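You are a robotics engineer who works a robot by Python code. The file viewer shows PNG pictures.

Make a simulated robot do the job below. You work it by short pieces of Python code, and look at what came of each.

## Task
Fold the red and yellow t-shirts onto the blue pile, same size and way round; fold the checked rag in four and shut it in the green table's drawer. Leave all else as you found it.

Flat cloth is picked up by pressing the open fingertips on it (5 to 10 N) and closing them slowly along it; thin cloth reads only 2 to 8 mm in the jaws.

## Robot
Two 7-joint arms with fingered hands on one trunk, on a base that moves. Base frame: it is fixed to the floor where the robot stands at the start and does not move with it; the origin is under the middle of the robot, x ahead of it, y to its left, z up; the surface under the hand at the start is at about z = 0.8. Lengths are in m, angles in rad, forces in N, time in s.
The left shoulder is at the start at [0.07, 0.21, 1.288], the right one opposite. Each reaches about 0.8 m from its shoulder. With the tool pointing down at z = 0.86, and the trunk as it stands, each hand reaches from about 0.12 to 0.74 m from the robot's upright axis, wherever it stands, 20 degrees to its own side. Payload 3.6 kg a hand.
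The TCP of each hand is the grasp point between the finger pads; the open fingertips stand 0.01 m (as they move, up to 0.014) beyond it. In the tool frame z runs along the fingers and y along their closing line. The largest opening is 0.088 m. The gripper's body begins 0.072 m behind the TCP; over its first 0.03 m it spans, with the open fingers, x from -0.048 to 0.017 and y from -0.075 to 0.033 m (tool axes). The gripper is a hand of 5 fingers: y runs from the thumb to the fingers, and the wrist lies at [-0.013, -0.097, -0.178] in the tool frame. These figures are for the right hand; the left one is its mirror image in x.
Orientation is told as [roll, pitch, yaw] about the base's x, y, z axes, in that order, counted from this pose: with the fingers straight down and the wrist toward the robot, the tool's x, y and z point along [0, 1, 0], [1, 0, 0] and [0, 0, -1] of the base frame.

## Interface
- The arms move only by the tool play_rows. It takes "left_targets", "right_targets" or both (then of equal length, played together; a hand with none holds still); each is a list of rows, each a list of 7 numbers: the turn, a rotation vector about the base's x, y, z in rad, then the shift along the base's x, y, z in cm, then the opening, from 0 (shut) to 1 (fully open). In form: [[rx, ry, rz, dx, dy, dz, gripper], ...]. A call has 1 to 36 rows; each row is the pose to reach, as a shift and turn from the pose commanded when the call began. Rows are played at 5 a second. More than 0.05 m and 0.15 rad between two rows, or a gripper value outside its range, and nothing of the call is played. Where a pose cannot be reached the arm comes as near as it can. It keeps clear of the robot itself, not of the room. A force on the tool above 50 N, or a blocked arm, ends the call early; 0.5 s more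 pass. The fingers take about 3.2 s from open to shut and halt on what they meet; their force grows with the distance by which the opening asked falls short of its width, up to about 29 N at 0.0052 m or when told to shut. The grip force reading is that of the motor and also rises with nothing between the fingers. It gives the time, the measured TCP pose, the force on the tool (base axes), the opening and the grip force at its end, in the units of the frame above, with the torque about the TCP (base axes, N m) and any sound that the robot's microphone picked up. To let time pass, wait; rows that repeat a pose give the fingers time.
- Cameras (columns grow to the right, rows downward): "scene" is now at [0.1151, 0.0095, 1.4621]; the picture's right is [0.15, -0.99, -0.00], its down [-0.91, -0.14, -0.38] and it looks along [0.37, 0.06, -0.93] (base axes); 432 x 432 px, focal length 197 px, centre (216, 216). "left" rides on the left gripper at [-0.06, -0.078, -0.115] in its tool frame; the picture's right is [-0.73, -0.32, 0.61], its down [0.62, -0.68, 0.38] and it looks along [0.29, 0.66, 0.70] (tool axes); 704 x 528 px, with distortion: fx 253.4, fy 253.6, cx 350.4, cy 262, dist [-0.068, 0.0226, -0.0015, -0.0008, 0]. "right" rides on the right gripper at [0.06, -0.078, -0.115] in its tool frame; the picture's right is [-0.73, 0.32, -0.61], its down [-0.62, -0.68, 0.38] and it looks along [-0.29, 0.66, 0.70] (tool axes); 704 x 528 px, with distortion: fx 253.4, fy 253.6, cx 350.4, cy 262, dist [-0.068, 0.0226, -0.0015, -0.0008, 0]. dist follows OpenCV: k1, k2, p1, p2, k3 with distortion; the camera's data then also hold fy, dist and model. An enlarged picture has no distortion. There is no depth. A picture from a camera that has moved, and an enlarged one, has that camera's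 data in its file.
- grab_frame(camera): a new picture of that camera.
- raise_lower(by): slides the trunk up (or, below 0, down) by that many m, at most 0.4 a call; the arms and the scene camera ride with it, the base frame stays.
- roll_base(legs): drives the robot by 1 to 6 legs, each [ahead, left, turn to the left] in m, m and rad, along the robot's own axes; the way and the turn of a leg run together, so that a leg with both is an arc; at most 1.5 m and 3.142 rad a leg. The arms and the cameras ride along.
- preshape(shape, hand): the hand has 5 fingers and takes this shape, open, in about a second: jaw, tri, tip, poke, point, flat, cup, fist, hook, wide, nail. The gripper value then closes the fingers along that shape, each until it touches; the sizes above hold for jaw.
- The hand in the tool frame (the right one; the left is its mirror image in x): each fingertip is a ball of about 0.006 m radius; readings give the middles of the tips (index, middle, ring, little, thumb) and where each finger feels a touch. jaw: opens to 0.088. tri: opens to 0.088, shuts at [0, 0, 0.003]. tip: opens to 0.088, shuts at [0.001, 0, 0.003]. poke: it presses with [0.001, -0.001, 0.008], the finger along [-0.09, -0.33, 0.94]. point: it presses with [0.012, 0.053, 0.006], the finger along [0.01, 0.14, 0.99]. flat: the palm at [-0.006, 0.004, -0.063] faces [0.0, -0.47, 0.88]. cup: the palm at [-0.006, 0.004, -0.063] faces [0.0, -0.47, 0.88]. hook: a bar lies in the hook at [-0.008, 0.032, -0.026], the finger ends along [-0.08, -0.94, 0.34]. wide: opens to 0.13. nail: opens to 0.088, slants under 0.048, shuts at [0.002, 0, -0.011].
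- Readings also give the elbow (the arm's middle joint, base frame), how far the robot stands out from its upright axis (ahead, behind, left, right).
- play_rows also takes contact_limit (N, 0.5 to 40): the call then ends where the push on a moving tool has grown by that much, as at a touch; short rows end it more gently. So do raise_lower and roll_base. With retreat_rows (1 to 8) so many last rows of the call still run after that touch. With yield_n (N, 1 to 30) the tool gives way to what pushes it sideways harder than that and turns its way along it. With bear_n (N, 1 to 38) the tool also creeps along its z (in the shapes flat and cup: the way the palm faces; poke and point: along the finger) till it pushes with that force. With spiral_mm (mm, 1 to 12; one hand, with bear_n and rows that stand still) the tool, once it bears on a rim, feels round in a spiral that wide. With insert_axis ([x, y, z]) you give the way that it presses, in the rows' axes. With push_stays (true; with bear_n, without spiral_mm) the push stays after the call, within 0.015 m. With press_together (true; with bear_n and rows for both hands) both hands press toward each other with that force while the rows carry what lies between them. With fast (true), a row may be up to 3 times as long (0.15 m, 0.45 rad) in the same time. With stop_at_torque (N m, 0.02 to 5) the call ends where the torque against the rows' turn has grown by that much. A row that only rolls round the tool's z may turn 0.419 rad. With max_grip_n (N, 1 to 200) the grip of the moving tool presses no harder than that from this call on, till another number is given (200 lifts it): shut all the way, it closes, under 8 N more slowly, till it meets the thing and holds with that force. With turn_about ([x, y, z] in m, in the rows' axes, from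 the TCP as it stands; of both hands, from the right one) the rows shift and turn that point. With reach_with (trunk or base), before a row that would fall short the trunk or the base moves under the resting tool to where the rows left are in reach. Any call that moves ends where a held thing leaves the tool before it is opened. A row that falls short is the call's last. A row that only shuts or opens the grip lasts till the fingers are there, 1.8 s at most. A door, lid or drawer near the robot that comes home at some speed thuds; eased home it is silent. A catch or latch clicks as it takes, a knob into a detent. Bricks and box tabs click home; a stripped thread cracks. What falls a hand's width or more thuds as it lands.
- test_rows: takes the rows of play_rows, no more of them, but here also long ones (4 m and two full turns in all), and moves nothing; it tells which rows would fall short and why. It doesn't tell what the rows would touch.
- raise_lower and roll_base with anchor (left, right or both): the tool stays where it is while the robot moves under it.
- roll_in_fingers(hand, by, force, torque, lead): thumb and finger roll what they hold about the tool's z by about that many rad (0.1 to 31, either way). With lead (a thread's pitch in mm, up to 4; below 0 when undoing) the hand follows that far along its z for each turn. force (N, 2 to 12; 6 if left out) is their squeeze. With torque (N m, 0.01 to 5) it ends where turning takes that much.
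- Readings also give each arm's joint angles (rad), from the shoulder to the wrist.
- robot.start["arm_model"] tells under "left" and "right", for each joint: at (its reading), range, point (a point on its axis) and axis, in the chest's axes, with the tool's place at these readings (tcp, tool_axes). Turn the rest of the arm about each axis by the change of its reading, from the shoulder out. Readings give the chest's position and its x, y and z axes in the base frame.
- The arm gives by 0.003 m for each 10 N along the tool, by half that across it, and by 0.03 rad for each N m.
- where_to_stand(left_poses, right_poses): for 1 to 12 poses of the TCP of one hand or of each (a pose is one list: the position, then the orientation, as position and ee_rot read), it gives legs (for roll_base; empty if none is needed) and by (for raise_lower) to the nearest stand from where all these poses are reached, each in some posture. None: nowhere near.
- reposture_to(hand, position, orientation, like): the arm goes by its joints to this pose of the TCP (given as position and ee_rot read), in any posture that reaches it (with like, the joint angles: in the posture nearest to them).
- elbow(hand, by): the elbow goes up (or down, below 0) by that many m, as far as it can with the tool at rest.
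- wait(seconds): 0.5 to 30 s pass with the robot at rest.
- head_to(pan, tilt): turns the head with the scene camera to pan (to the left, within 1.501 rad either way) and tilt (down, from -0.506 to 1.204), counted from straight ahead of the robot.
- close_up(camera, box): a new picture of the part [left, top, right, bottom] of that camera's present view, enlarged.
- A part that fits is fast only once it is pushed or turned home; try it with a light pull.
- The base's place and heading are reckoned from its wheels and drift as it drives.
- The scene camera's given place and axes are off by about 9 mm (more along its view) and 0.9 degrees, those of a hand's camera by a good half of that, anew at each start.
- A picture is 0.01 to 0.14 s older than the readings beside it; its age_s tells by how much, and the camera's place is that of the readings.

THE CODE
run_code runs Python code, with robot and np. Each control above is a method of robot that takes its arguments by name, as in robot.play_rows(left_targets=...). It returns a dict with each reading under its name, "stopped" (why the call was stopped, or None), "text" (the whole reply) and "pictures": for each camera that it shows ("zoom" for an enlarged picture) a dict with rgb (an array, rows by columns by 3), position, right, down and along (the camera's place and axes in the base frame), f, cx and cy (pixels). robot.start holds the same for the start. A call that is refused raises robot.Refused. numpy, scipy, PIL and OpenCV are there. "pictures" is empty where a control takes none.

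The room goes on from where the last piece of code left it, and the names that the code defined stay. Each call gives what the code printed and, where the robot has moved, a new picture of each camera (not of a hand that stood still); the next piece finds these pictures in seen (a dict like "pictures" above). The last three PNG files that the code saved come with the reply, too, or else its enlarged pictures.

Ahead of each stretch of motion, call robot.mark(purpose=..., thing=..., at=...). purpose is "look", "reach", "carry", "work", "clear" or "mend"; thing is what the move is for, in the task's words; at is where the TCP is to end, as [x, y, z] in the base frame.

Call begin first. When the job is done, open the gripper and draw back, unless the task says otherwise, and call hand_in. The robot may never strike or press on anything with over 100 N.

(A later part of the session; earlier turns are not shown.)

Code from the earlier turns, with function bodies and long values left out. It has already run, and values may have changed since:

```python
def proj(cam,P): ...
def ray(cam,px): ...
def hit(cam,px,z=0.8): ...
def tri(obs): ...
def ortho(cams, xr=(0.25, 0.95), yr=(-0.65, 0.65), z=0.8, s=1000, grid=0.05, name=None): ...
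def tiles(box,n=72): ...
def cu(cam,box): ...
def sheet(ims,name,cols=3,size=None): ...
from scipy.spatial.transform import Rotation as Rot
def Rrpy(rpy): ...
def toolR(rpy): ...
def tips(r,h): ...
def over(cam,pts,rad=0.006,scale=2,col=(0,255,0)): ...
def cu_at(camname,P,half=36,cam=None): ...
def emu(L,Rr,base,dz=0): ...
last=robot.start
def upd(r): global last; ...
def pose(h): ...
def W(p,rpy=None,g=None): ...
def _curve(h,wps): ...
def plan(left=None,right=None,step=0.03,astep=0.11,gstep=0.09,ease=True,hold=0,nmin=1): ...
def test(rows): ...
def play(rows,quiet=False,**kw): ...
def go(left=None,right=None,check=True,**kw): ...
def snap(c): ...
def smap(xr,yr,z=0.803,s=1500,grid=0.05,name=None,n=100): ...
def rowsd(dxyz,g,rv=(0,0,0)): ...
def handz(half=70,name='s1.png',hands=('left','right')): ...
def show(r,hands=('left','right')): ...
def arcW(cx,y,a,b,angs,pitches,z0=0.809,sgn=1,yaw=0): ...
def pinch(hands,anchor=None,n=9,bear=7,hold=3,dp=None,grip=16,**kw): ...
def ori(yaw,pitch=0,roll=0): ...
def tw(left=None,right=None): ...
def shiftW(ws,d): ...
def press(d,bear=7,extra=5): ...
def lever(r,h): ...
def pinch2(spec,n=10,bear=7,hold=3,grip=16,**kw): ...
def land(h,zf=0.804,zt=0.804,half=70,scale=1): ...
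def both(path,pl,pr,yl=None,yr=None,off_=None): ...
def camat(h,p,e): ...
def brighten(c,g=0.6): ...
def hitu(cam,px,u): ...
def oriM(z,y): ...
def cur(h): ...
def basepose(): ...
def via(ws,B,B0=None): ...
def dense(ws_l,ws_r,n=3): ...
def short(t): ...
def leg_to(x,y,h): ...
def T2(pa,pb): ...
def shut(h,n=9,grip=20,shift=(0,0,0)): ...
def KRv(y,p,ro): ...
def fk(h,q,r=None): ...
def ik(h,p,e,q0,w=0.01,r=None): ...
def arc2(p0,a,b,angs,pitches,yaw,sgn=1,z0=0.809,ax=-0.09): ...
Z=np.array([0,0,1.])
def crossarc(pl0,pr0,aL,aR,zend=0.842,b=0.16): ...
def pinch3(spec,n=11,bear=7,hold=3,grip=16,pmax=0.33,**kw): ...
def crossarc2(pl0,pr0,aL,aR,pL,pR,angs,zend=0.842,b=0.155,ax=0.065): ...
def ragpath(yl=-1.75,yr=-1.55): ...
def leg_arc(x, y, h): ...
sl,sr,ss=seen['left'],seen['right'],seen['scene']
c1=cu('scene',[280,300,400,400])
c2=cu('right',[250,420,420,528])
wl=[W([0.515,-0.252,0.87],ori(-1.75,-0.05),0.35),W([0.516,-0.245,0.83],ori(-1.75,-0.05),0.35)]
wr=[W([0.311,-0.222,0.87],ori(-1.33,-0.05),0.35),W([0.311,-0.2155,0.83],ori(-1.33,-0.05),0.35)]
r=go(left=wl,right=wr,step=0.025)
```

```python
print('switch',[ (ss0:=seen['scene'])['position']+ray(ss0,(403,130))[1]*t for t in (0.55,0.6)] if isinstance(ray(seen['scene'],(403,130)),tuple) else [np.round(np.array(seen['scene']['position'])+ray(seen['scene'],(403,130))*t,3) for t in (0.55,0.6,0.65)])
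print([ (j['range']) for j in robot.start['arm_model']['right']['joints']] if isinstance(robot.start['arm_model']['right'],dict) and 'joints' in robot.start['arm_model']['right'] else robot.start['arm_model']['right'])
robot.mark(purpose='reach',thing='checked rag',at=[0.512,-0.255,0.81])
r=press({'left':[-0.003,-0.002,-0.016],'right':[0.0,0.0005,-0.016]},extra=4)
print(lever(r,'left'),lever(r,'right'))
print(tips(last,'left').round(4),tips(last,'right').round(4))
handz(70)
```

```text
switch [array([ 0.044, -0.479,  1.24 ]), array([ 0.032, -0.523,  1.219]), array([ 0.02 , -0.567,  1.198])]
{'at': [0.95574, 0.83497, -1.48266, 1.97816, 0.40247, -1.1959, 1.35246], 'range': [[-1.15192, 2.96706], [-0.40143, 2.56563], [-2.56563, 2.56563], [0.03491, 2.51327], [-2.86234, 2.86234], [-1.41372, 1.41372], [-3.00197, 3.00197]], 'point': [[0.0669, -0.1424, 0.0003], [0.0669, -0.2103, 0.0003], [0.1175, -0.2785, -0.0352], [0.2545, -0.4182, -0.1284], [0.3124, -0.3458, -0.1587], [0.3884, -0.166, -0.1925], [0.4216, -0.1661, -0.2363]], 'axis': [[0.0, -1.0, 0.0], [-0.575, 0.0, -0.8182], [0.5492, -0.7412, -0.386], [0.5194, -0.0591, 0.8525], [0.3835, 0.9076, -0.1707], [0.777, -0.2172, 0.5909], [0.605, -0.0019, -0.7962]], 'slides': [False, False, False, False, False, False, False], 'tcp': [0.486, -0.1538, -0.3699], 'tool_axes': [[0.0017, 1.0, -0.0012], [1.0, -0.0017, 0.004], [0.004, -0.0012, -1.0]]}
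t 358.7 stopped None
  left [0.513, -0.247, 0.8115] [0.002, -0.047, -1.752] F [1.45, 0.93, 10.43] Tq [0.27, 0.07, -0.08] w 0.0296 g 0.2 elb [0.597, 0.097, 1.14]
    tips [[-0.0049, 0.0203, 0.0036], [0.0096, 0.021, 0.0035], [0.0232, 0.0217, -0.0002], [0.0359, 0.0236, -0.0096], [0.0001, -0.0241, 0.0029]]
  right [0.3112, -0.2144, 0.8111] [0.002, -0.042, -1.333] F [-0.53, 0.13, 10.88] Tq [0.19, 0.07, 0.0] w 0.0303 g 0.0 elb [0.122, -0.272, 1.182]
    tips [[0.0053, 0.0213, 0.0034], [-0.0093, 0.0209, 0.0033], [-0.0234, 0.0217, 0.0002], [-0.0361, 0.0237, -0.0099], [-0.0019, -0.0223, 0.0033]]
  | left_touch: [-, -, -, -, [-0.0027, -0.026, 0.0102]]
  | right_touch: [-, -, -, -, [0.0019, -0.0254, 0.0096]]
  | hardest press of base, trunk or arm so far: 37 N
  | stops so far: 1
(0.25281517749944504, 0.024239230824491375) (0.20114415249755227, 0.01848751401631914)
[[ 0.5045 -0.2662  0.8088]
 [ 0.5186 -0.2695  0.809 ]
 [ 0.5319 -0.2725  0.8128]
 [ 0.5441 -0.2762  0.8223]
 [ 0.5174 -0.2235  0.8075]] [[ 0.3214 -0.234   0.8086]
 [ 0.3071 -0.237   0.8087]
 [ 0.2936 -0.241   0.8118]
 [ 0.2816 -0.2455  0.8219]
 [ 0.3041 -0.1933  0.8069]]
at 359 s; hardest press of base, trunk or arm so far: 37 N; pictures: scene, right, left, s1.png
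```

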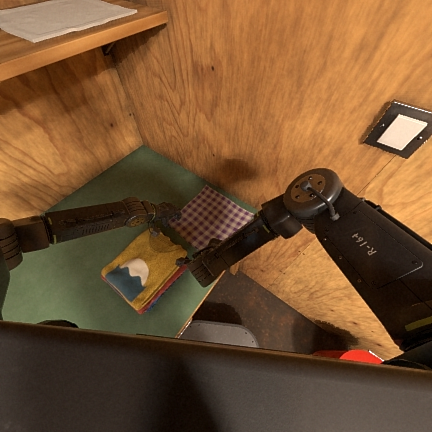

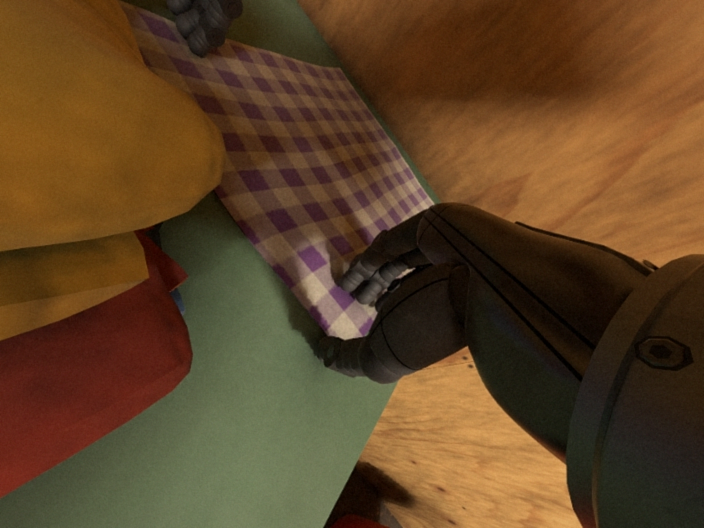

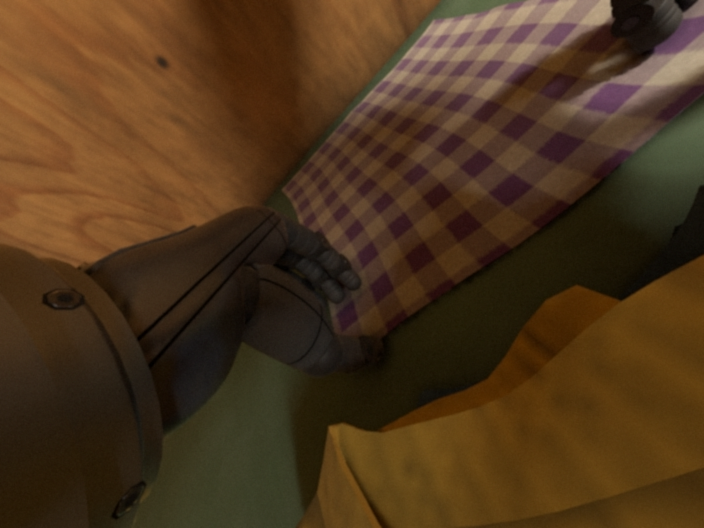

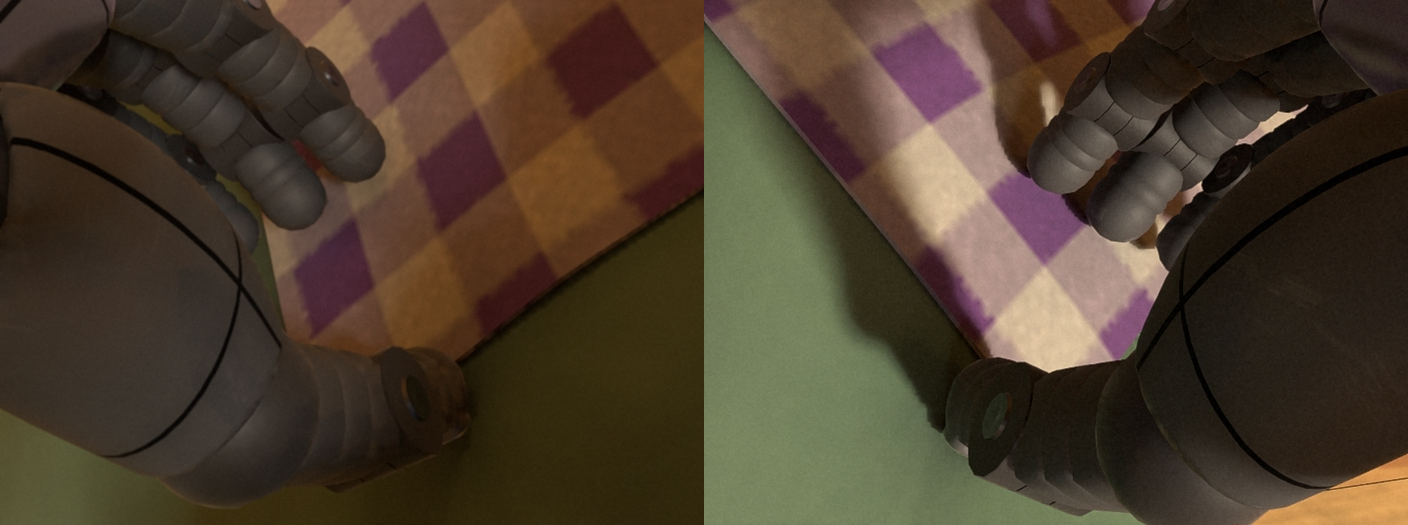

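```python
rowsL,kw=pinch3({'left':(0.7,0.0018)},n=11,pmax=0.13)
rowsR,kw=pinch3({'right':(0.7,0.0015)},n=11,pmax=0.11)
rows={**rowsL,**rowsR}
t=test(rows); print(short(t))
assert t.startswith('every')
r=play(rows,**kw)
handz(70)
```

```text
every row is in reach
t 362.2 stopped None
  left [0.5104, -0.2559, 0.8089] [-0.004, -0.134, -1.75] F [0.72, 1.44, 6.99] Tq [0.01, 0.09, -0.08] w 0.0078 g 15.7 elb [0.592, 0.102, 1.13]
    tips [[-0.0043, 0.0108, 0.0029], [0.01, 0.007, 0.0023], [0.0224, 0.0045, -0.0001], [0.036, 0.0054, -0.0106], [-0.0007, -0.0009, -0.001]]
  right [0.3137, -0.2228, 0.8092] [0.0, -0.119, -1.332] F [0.33, 0.37, 7.29] Tq [-0.05, 0.01, -0.03] w 0.0061 g 15.8 elb [0.126, -0.266, 1.175]
    tips [[0.0044, 0.0102, 0.0035], [-0.0082, 0.0084, 0.0017], [-0.023, 0.0057, -0.0002], [-0.0351, 0.0055, -0.0098], [0.0019, 0.001, -0.001]]
  | hardest press of base, trunk or arm so far: 37 N
  | stops so far: 1
at 362 s; hardest press of base, trunk or arm so far: 37 N; pictures: scene, right, left, s1.png
```

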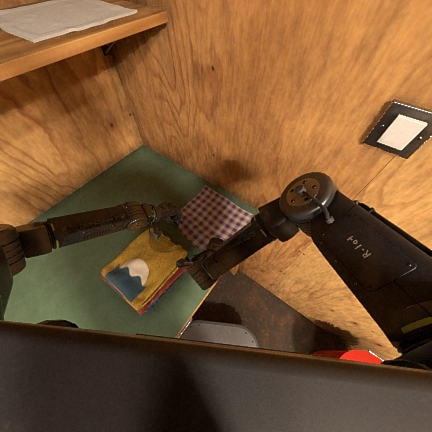

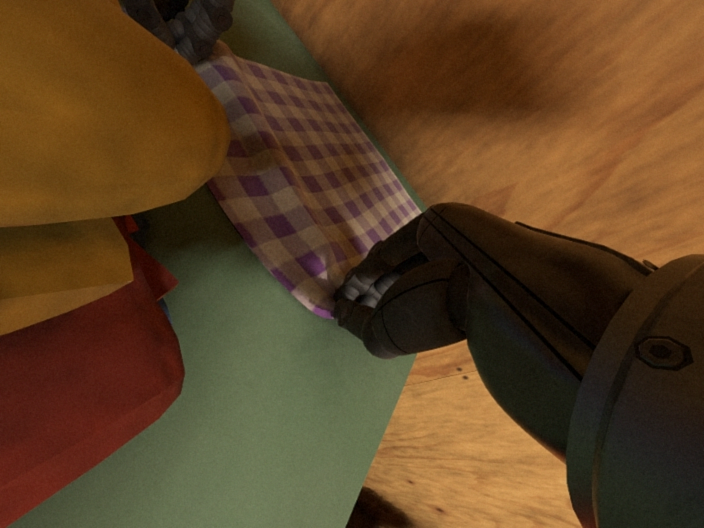

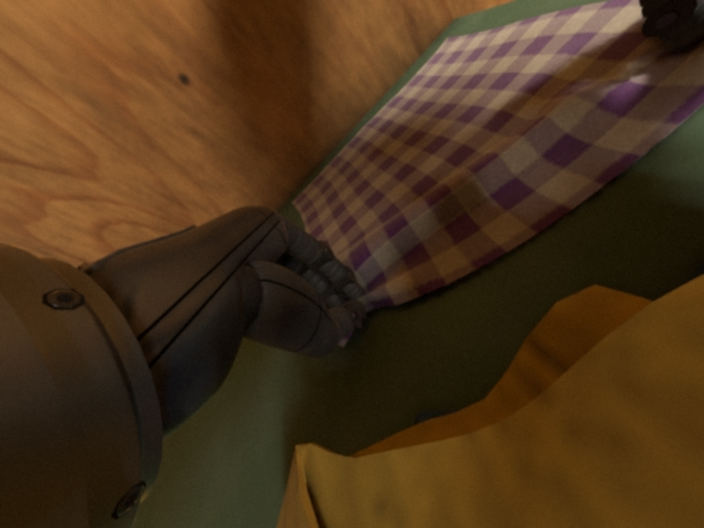

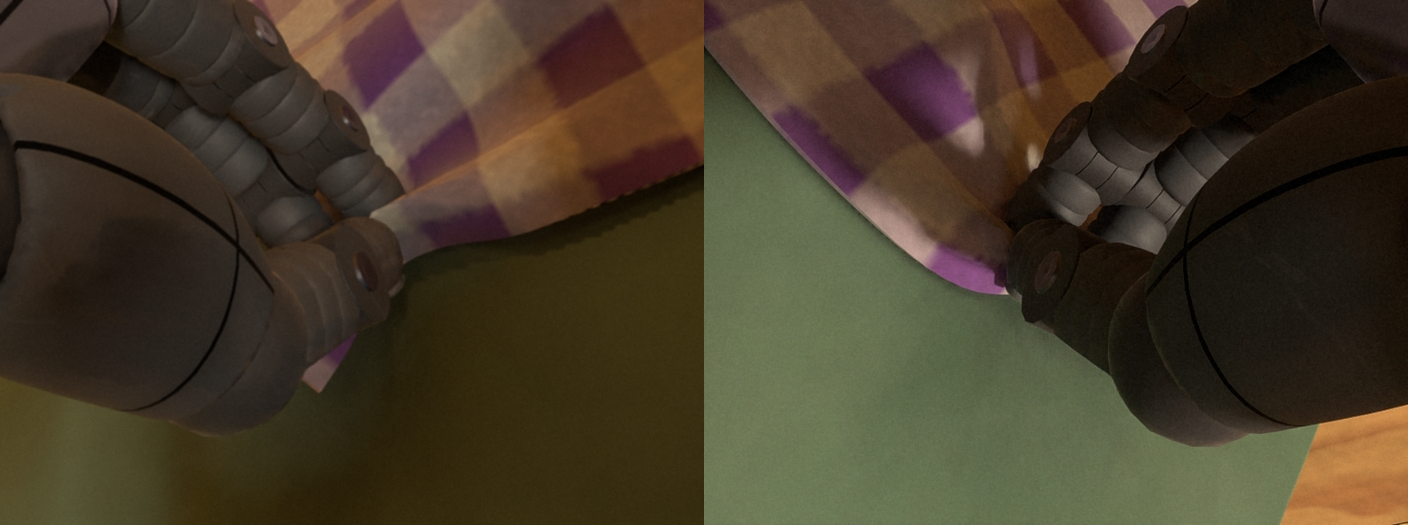

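```python
pl=pose('left')[0].copy(); pr=pose('right')[0].copy()
e=np.array([-np.sin(0.122),-np.cos(0.122),0])
wl=[W(pl+0.05*Z+0.002*e,ori(-1.74,-0.1)),W(pl+0.122*Z+0.004*e,ori(-1.72,-0.02))]
wr=[W(pr+0.05*Z+0.002*e,ori(-1.35,-0.09)),W(pr+0.122*Z+0.004*e,ori(-1.40,-0.02))]
robot.mark(purpose='work',thing='checked rag',at=[0.50,-0.335,0.822])
r=go(left=wl,right=wr,step=0.016)
print(r['stands out'])
smap((0.22,0.62),(-0.52,-0.12),z=0.802,name='m.png',s=2200)
sheet([cu('left',[260,0,704,333]),cu('right',[100,30,500,330])],'s1.png',cols=2)
```

```text
t 364.9 stopped None
  left [0.5106, -0.2596, 0.9274] [0.005, -0.021, -1.723] F [0.0, 0.2, -0.2] Tq [-0.03, 0.01, -0.04] w 0.0071 g 15.6 elb [0.619, 0.109, 1.186]
    tips [[-0.0043, 0.0108, 0.0029], [0.01, 0.007, 0.0023], [0.0224, 0.0045, -0.0001], [0.036, 0.0054, -0.0106], [-0.0004, -0.001, -0.0012]]
  right [0.3126, -0.2272, 0.9278] [0.002, -0.016, -1.396] F [0.8, -0.1, -0.7] Tq [-0.05, 0.07, -0.09] w 0.0058 g 15.7 elb [0.123, -0.293, 1.29]
    tips [[0.005, 0.0104, 0.0029], [-0.0082, 0.0084, 0.0017], [-0.023, 0.0057, -0.0002], [-0.0351, 0.0055, -0.0098], [0.0019, 0.001, -0.001]]
  | hardest press of base, trunk or arm so far: 37 N
  | stops so far: 1
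[0.56, 0.27, 0.53, 0.27]
at 365 s; hardest press of base, trunk or arm so far: 37 N; pictures: scene, right, left, m.png, s1.png
```

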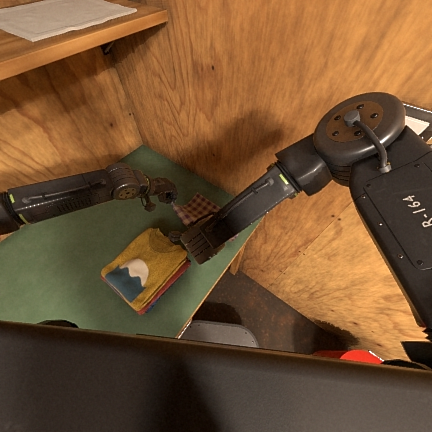

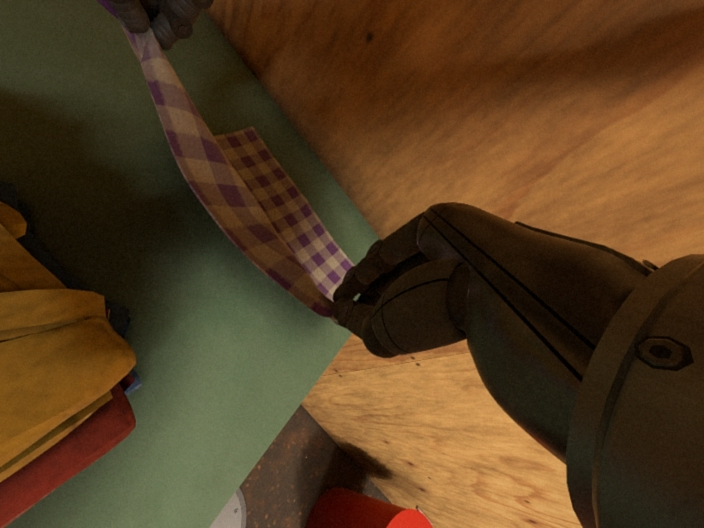

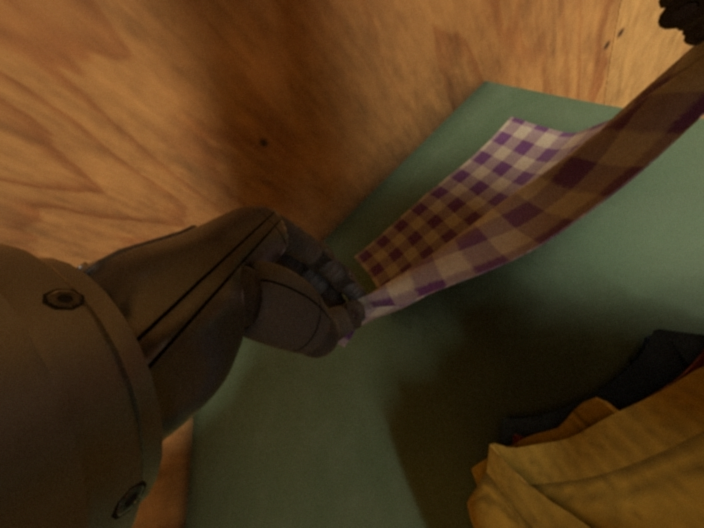

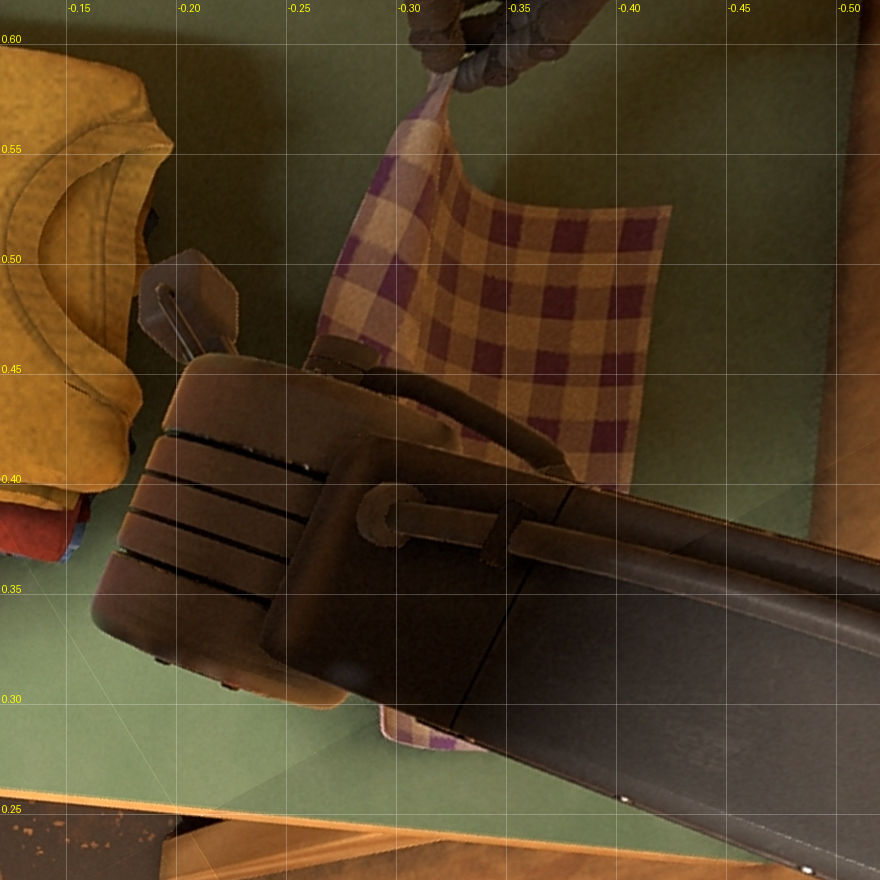

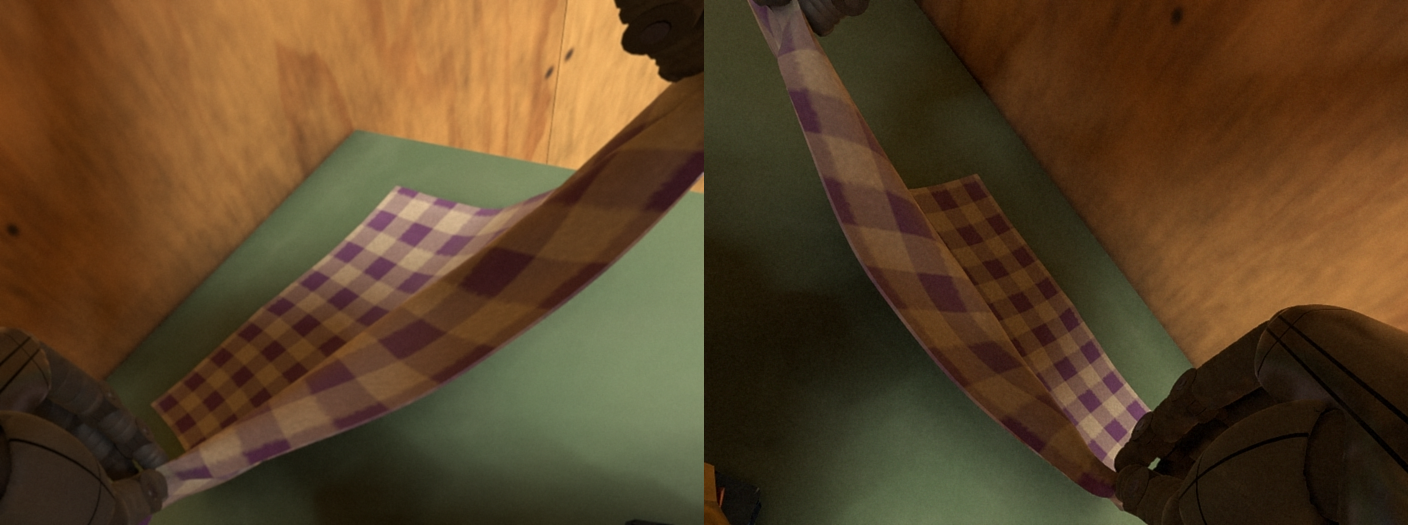

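```python
r=robot.elbow(hand='left',by=-0.07); upd(r); show(r,('left',)); print(r['left_joint angles'])
pl=pose('left')[0].copy(); pr=pose('right')[0].copy()
def rp(s,h,p,dx=0.0): 
    return W(pl*[1,1,0]+e*s+[dx,0,0.8+h],ori(-1.72,p)),W(pr*[1,1,0]+e*s+[dx,0,0.8+h],ori(-1.40,p))
st=[(-0.004,0.185,0.0),(-0.006,0.245,0.05),(0.005,0.225,0.08),(0.05,0.19,0.1),(0.10,0.145,0.1),(0.14,0.105,0.1),(0.125,0.10,0.05),(0.085,0.09,0.0),(0.05,0.055,-0.05),(0.035,0.022,-0.08)]
P=[rp(*a) for a in st]
print(tw([p[0] for p in P],[p[1] for p in P]))
```

```text
t 366.5 stopped None
  left [0.5104, -0.2599, 0.9273] [0.003, -0.021, -1.723] F [-0.2, -0.7, -0.6] Tq [0.06, -0.01, -0.01] w 0.0071 g 16.4 elb [0.588, 0.127, 1.118]
    tips [[-0.0043, 0.0108, 0.0029], [0.01, 0.007, 0.0023], [0.0224, 0.0045, -0.0001], [0.036, 0.0054, -0.0106], [-0.0004, -0.001, -0.0012]]
  | hardest press of base, trunk or arm so far: 37 N
  | stops so far: 1
[0.555, 0.901, -0.833, 1.841, 0.899, -0.916, 0.141]
every row is in reach
at 366 s; hardest press of base, trunk or arm so far: 37 N; pictures: scene
```

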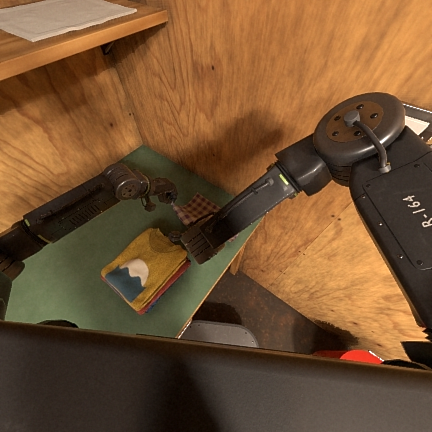

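```python
r=go(left=[P[0][0]],right=[P[0][1]],step=0.02,ease=False)
el=np.array(r['left_elbow']); print(el,r['right_elbow'])
if el[2]<1.2:
    r=go(left=[P[1][0]],right=[P[1][1]],step=0.02,hold=3)
print(r['stands out'])
sheet([cu('left',[260,100,704,433]),cu('right',[60,0,500,400]),cu_at('scene',[0.42,-0.26,0.86],45)],'s1.png',cols=2)
```

```text
t 367.8 stopped None
  left [0.5115, -0.2554, 0.9852] [0.0, 0.002, -1.717] F [-0.1, -0.3, -0.5] Tq [0.02, 0.0, 0.0] w 0.0071 g 15.8 elb [0.6, 0.125, 1.139]
    tips [[-0.0043, 0.0108, 0.0029], [0.01, 0.007, 0.0023], [0.0224, 0.0045, -0.0001], [0.036, 0.0054, -0.0106], [-0.0004, -0.001, -0.0012]]
  right [0.3133, -0.2235, 0.985] [-0.003, -0.002, -1.407] F [0.9, -0.4, -1.0] Tq [0.02, 0.05, -0.07] w 0.0054 g 15.8 elb [0.116, -0.292, 1.339]
    tips [[0.0042, 0.0105, 0.003], [-0.0082, 0.0084, 0.0017], [-0.0233, 0.004, -0.0001], [-0.0351, 0.0055, -0.0098], [0.0008, 0.0013, -0.0011]]
  | hardest press of base, trunk or arm so far: 37 N
  | stops so far: 1
[0.6   0.125 1.139] [0.116, -0.292, 1.339]
t 369.7 stopped None
  left [0.511, -0.2546, 1.0455] [0.0, 0.047, -1.717] F [0.0, -0.57, -0.82] Tq [0.07, 0.02, -0.02] w 0.0071 g 15.9 elb [0.612, 0.109, 1.17]
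    tips [[-0.0043, 0.0108, 0.0029], [0.01, 0.007, 0.0023], [0.0224, 0.0045, -0.0001], [0.036, 0.0054, -0.0106], [-0.0004, -0.001, -0.0012]]
  right [0.3136, -0.2215, 1.0451] [0.0, 0.049, -1.398] F [0.59, 0.19, -0.85] Tq [-0.05, 0.07, -0.11] w 0.0054 g 16.1 elb [0.101, -0.277, 1.408]
    tips [[0.0042, 0.0105, 0.003], [-0.0082, 0.0084, 0.0017], [-0.0233, 0.004, -0.0001], [-0.0355, 0.0049, -0.0098], [0.0008, 0.0013, -0.0011]]
  | hardest press of base, trunk or arm so far: 37 N
  | stops so far: 1
[0.56, 0.27, 0.53, 0.27]
at 371 s; hardest press of base, trunk or arm so far: 37 N; pictures: scene, right, left, s1.png
```

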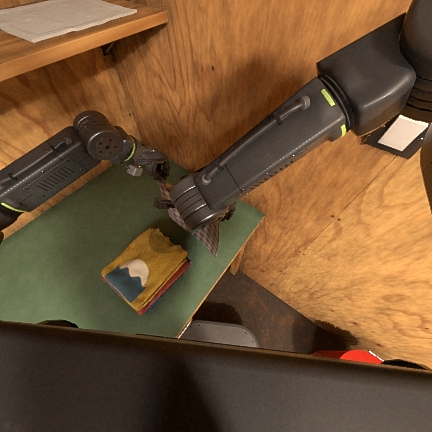

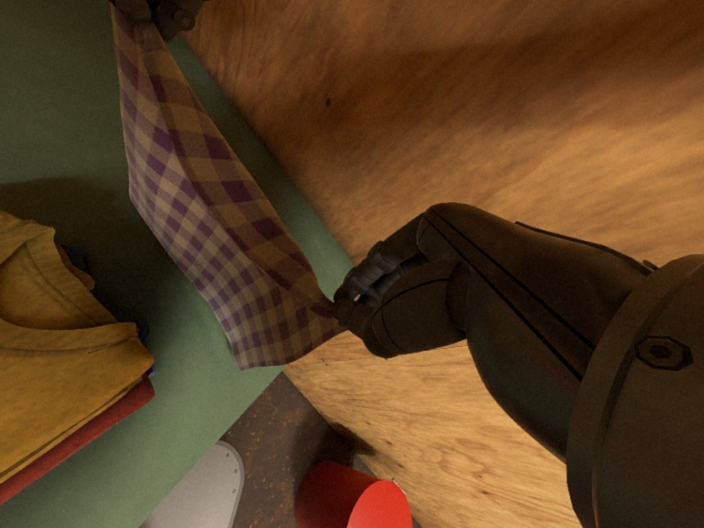

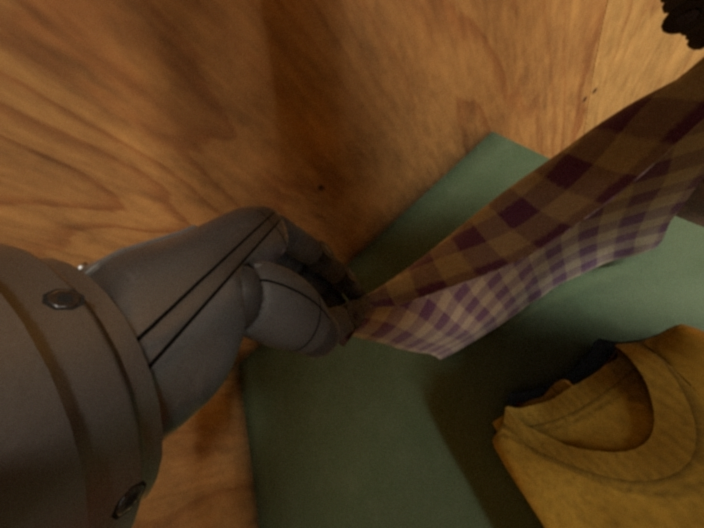

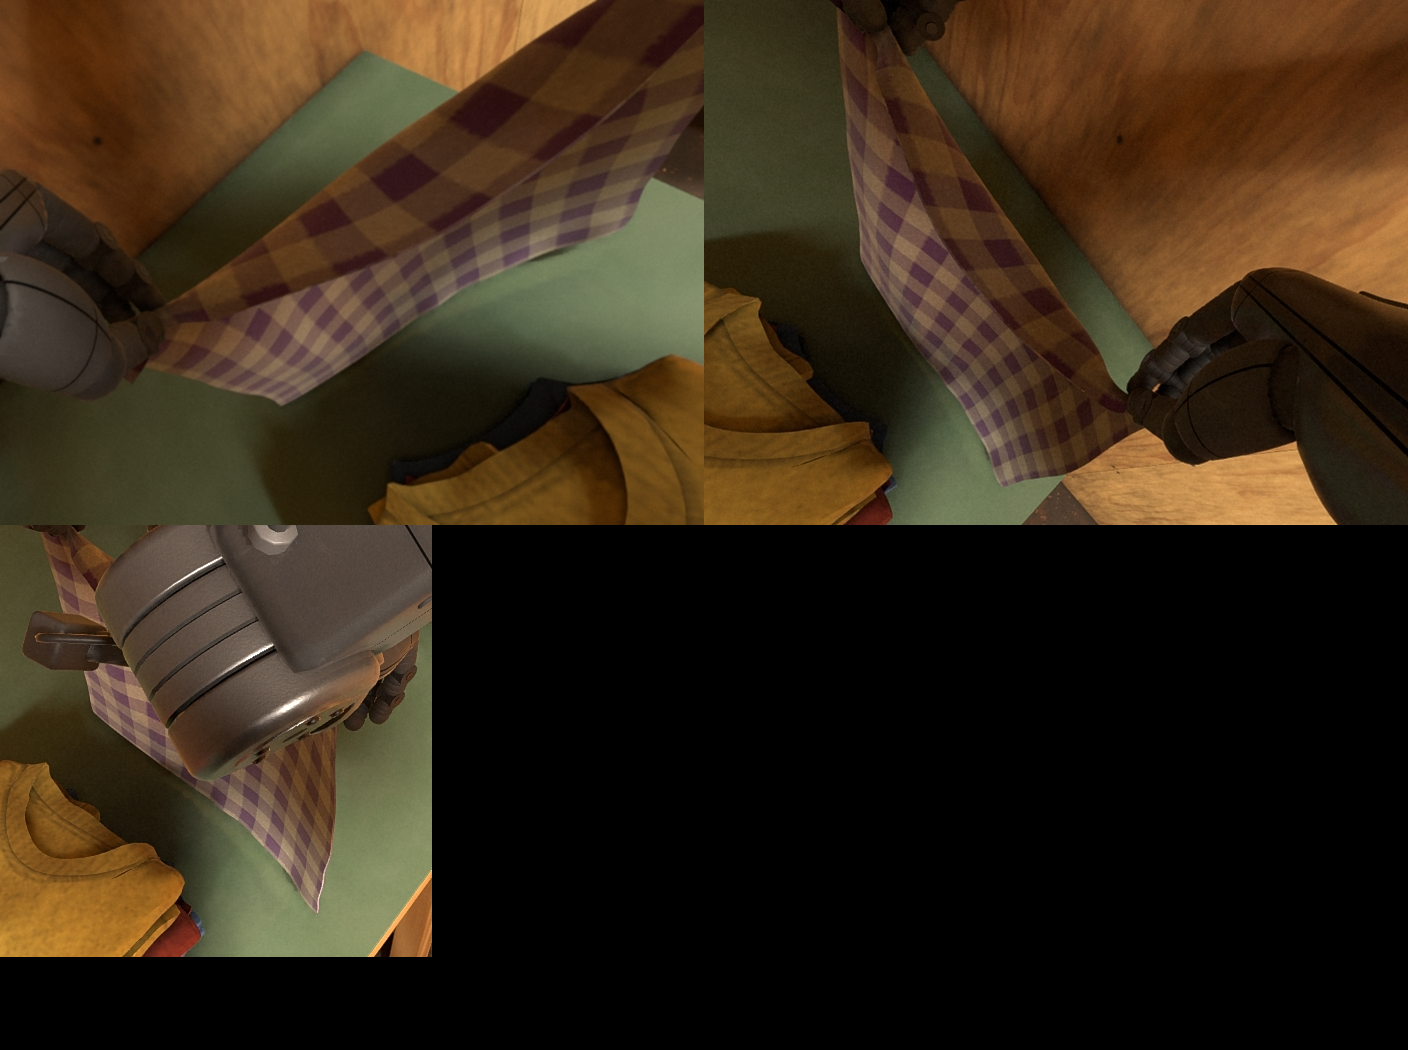

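```python
sl,sr=seen['left'],seen['right']
print('far bottom',tri([(sl,(441,359)),(sr,(130,197))]))
print('near bottom',tri([(sl,(660,245)),(sr,(240,369))]))
print(hit(sl,(441,359),0.815),hit(sr,(240,369),0.815))
```

```text
far bottom (array([ 0.53444684, -0.25356558,  0.82807219]), [0.0014357290306121792, 0.001435729030612147])
near bottom (array([ 0.30003404, -0.19932658,  0.83223171]), [0.0009236668899226759, 0.0009236668899226752])
[ 0.53689856 -0.25812389  0.815     ] [ 0.29725522 -0.2014626   0.815     ]
at 371 s; hardest press of base, trunk or arm so far: 37 N; pictures: none, as the robot has not moved
```

```python
st=[(0.006,0.216,0.07),(0.047,0.188,0.09),(0.097,0.145,0.1),(0.137,0.108,0.08)]
P=[rp(*a) for a in st]
r=go(left=[p[0] for p in P],right=[p[1] for p in P],step=0.018)
print(r['stands out'])
sl,sr=snap('left'),snap('right')
smap((0.22,0.62),(-0.52,-0.12),z=0.802,name='m.png',s=2200)
```

```text
t 374.8 stopped None
  left [0.4932, -0.3958, 0.9079] [0.0, 0.086, -1.726] F [0.4, -0.7, -0.4] Tq [0.09, 0.05, -0.03] w 0.0071 g 15.9 elb [0.528, -0.023, 1.119]
    tips [[-0.0043, 0.0108, 0.0029], [0.01, 0.007, 0.0023], [0.0224, 0.0045, -0.0001], [0.036, 0.0054, -0.0106], [-0.0004, -0.001, -0.0012]]
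  right [0.2953, -0.3636, 0.9078] [0.005, 0.085, -1.394] F [0.6, 0.3, -0.5] Tq [-0.06, 0.06, -0.05] w 0.0054 g 16.4 elb [0.035, -0.334, 1.268]
    tips [[0.004, 0.0095, 0.0029], [-0.0082, 0.0084, 0.0017], [-0.0233, 0.004, -0.0001], [-0.0355, 0.0049, -0.0098], [0.0008, 0.0013, -0.0011]]
  | hardest press of base, trunk or arm so far: 37 N
  | stops so far: 1
[0.68, 0.27, 0.4, 0.33]
at 375 s; hardest press of base, trunk or arm so far: 37 N; pictures: scene, right, left, m.png
```

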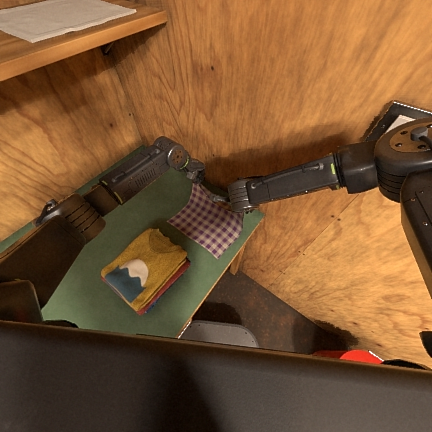

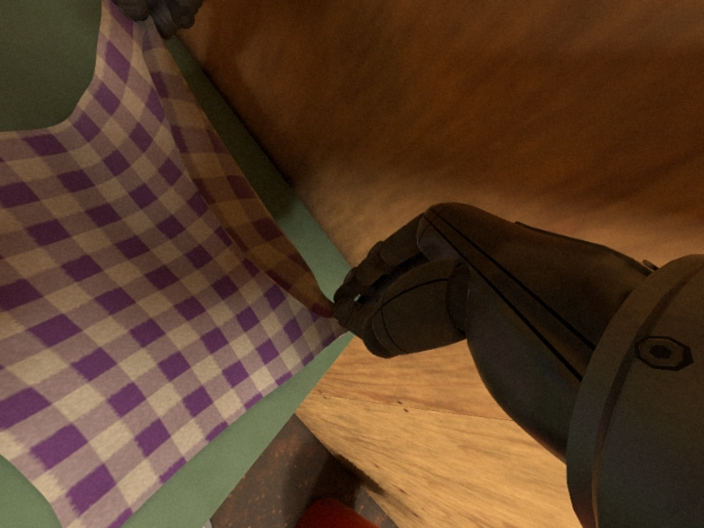

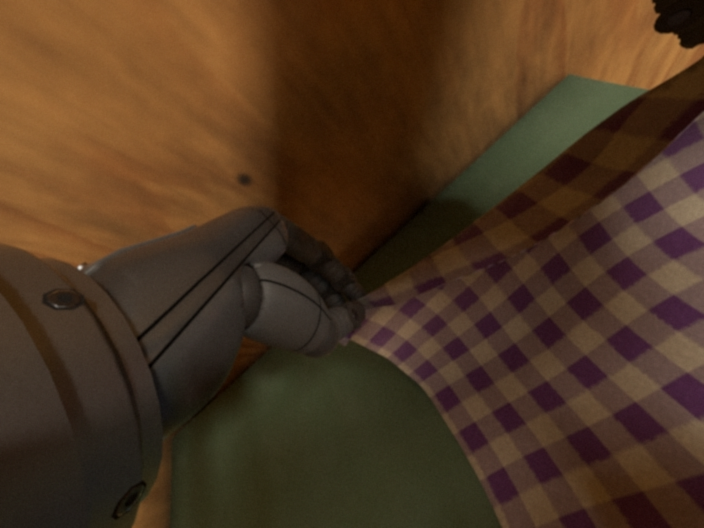

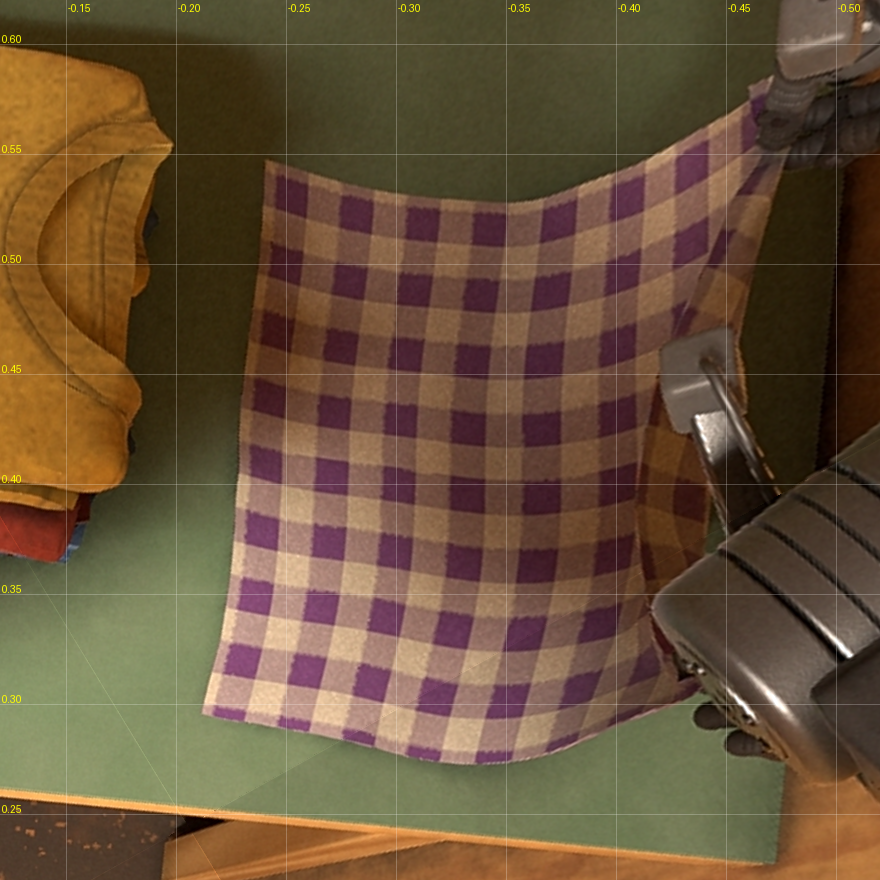

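```python
fl=np.array([0.513,-0.2705,0]); fr_=np.array([0.3143,-0.242,0])
def rq(s,h,p):
    return W(fl+e*s+[0,0,0.8+h],ori(-1.72,p)),W(fr_+e*s+[0,0,0.8+h],ori(-1.45,p))
P=[rq(*a) for a in [(0.085,0.106,0.16),(0.04,0.087,0.28),(0.008,0.056,0.4)]]
P2=[rq(*a) for a in [(-0.002,0.036,0.4),(0.0,0.019,0.3)]]
print(tw([p[0] for p in P+P2],[p[1] for p in P+P2]))
r=go(left=[p[0] for p in P],right=[p[1] for p in P],step=0.018)
smap((0.22,0.62),(-0.52,-0.12),z=0.802,name='m.png',s=2200)
sheet([cu('left',[260,100,704,433]),cu('right',[60,0,500,400])],'s1.png',cols=2)
```

```text
every row is in reach
t 377.5 stopped None
  left [0.5124, -0.2782, 0.8556] [0.002, 0.398, -1.716] F [0.1, -1.3, -0.4] Tq [0.2, 0.04, 0.01] w 0.0071 g 16.1 elb [0.554, 0.03, 1.107]
    tips [[-0.0043, 0.0108, 0.0029], [0.01, 0.007, 0.0023], [0.0224, 0.0045, -0.0001], [0.036, 0.0054, -0.0106], [-0.0004, -0.001, -0.0012]]
  right [0.3138, -0.2497, 0.8559] [-0.002, 0.398, -1.452] F [0.1, 0.0, -0.6] Tq [-0.03, -0.02, -0.05] w 0.0051 g 15.9 elb [0.061, -0.315, 1.208]
    tips [[0.004, 0.0095, 0.0029], [-0.0096, 0.007, 0.0023], [-0.0233, 0.004, -0.0001], [-0.0355, 0.0049, -0.0098], [0.0008, 0.0013, -0.0011]]
  | hardest press of base, trunk or arm so far: 37 N
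  | stops so far: 1
at 377 s; hardest press of base, trunk or arm so far: 37 N; pictures: scene, right, left, m.png, s1.png
```

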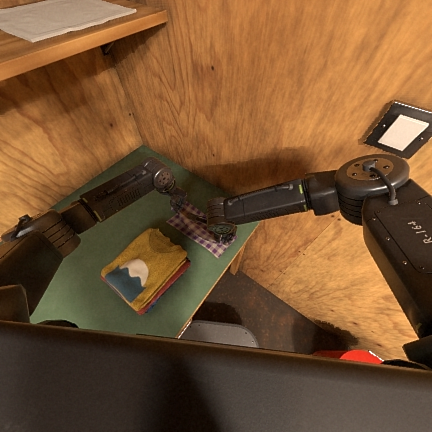

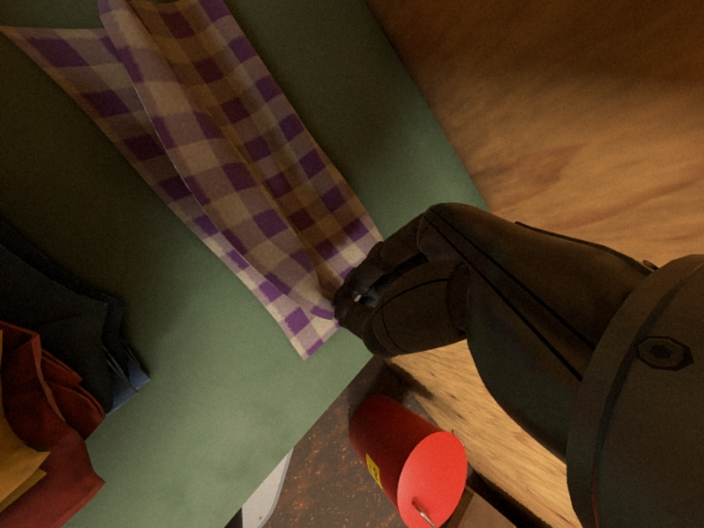

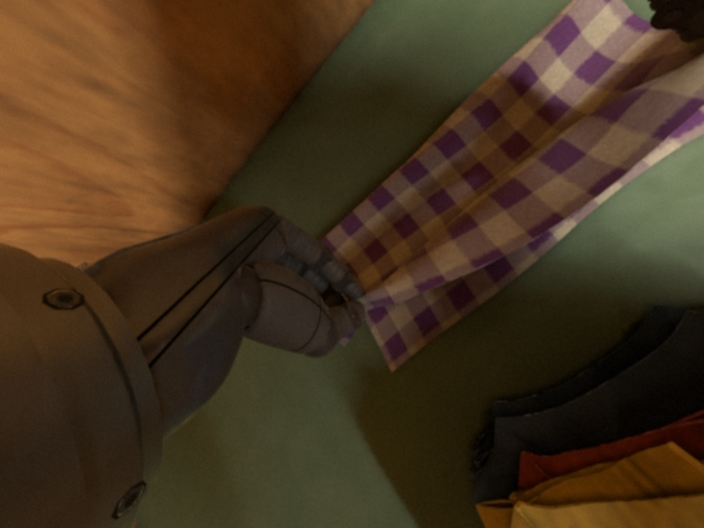

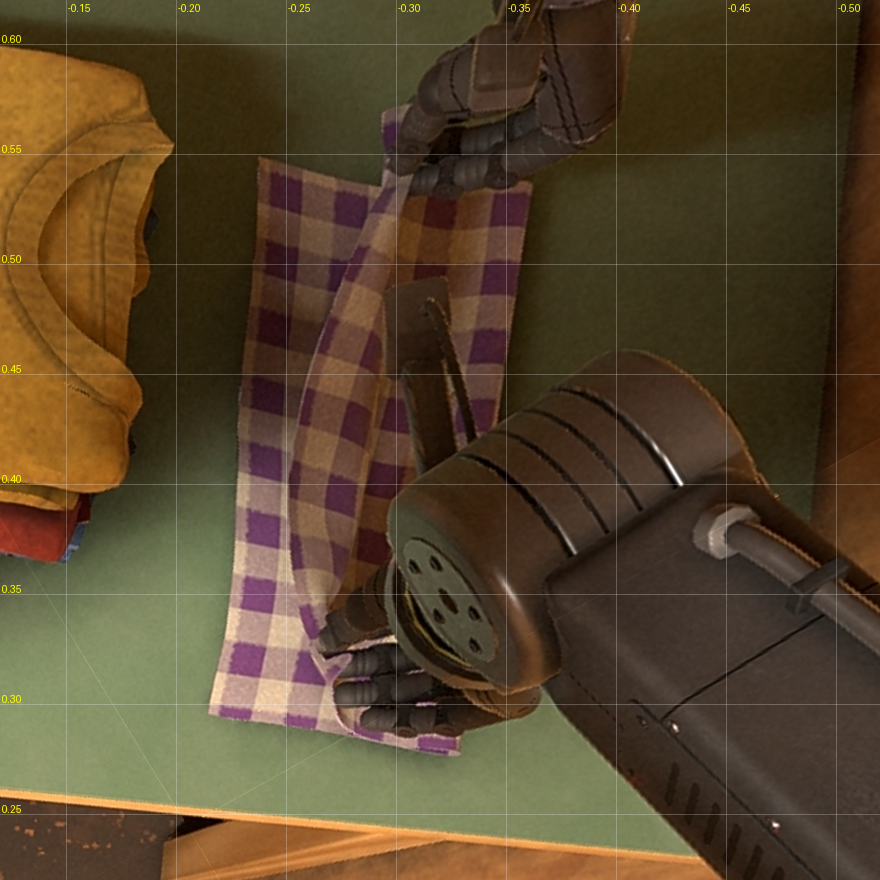

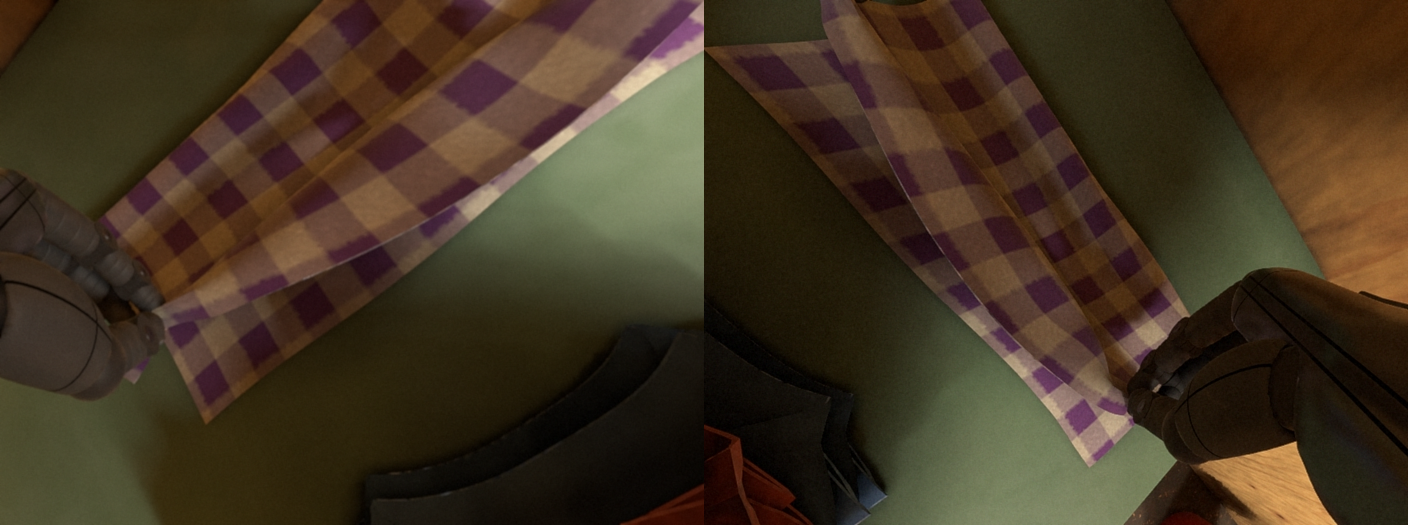

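```python
print('far',hit(seen['left'],(392,373),0.801).round(4),'near',hit(seen['right'],(304,360),0.801).round(4))
fl=np.array([0.513,-0.2715,0]); fr_=np.array([0.3143,-0.2435,0])
P2=[rq(*a) for a in [(0.0,0.036,0.38),(0.0,0.018,0.3)]]
r=go(left=[p[0] for p in P2],right=[p[1] for p in P2],step=0.012)
smap((0.22,0.62),(-0.52,-0.12),z=0.802,name='m.png',s=2200)
sheet([cu('left',[260,100,704,433]),cu('right',[60,0,500,400])],'s1.png',cols=2)
```

```text
far [ 0.543  -0.2365  0.801 ] near [ 0.2929 -0.2121  0.801 ]
t 379.2 stopped None
  left [0.5129, -0.2718, 0.8178] [0.0, 0.302, -1.721] F [0.0, -1.0, -0.5] Tq [0.14, 0.03, -0.01] w 0.0071 g 16.5 elb [0.55, 0.05, 1.092]
    tips [[-0.0043, 0.0108, 0.0029], [0.01, 0.007, 0.0023], [0.0224, 0.0045, -0.0001], [0.036, 0.0054, -0.0106], [-0.0004, -0.001, -0.0012]]
  right [0.3149, -0.2438, 0.8185] [0.0, 0.298, -1.452] F [0.9, 0.4, 0.6] Tq [-0.04, 0.04, -0.05] w 0.0051 g 15.8 elb [0.074, -0.301, 1.182]
    tips [[0.004, 0.0095, 0.0029], [-0.0096, 0.007, 0.0023], [-0.0233, 0.004, -0.0001], [-0.0355, 0.0049, -0.0098], [0.0008, 0.0013, -0.0011]]
  | hardest press of base, trunk or arm so far: 37 N
  | stops so far: 1
at 379 s; hardest press of base, trunk or arm so far: 37 N; pictures: scene, right, left, m.png, s1.png
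```

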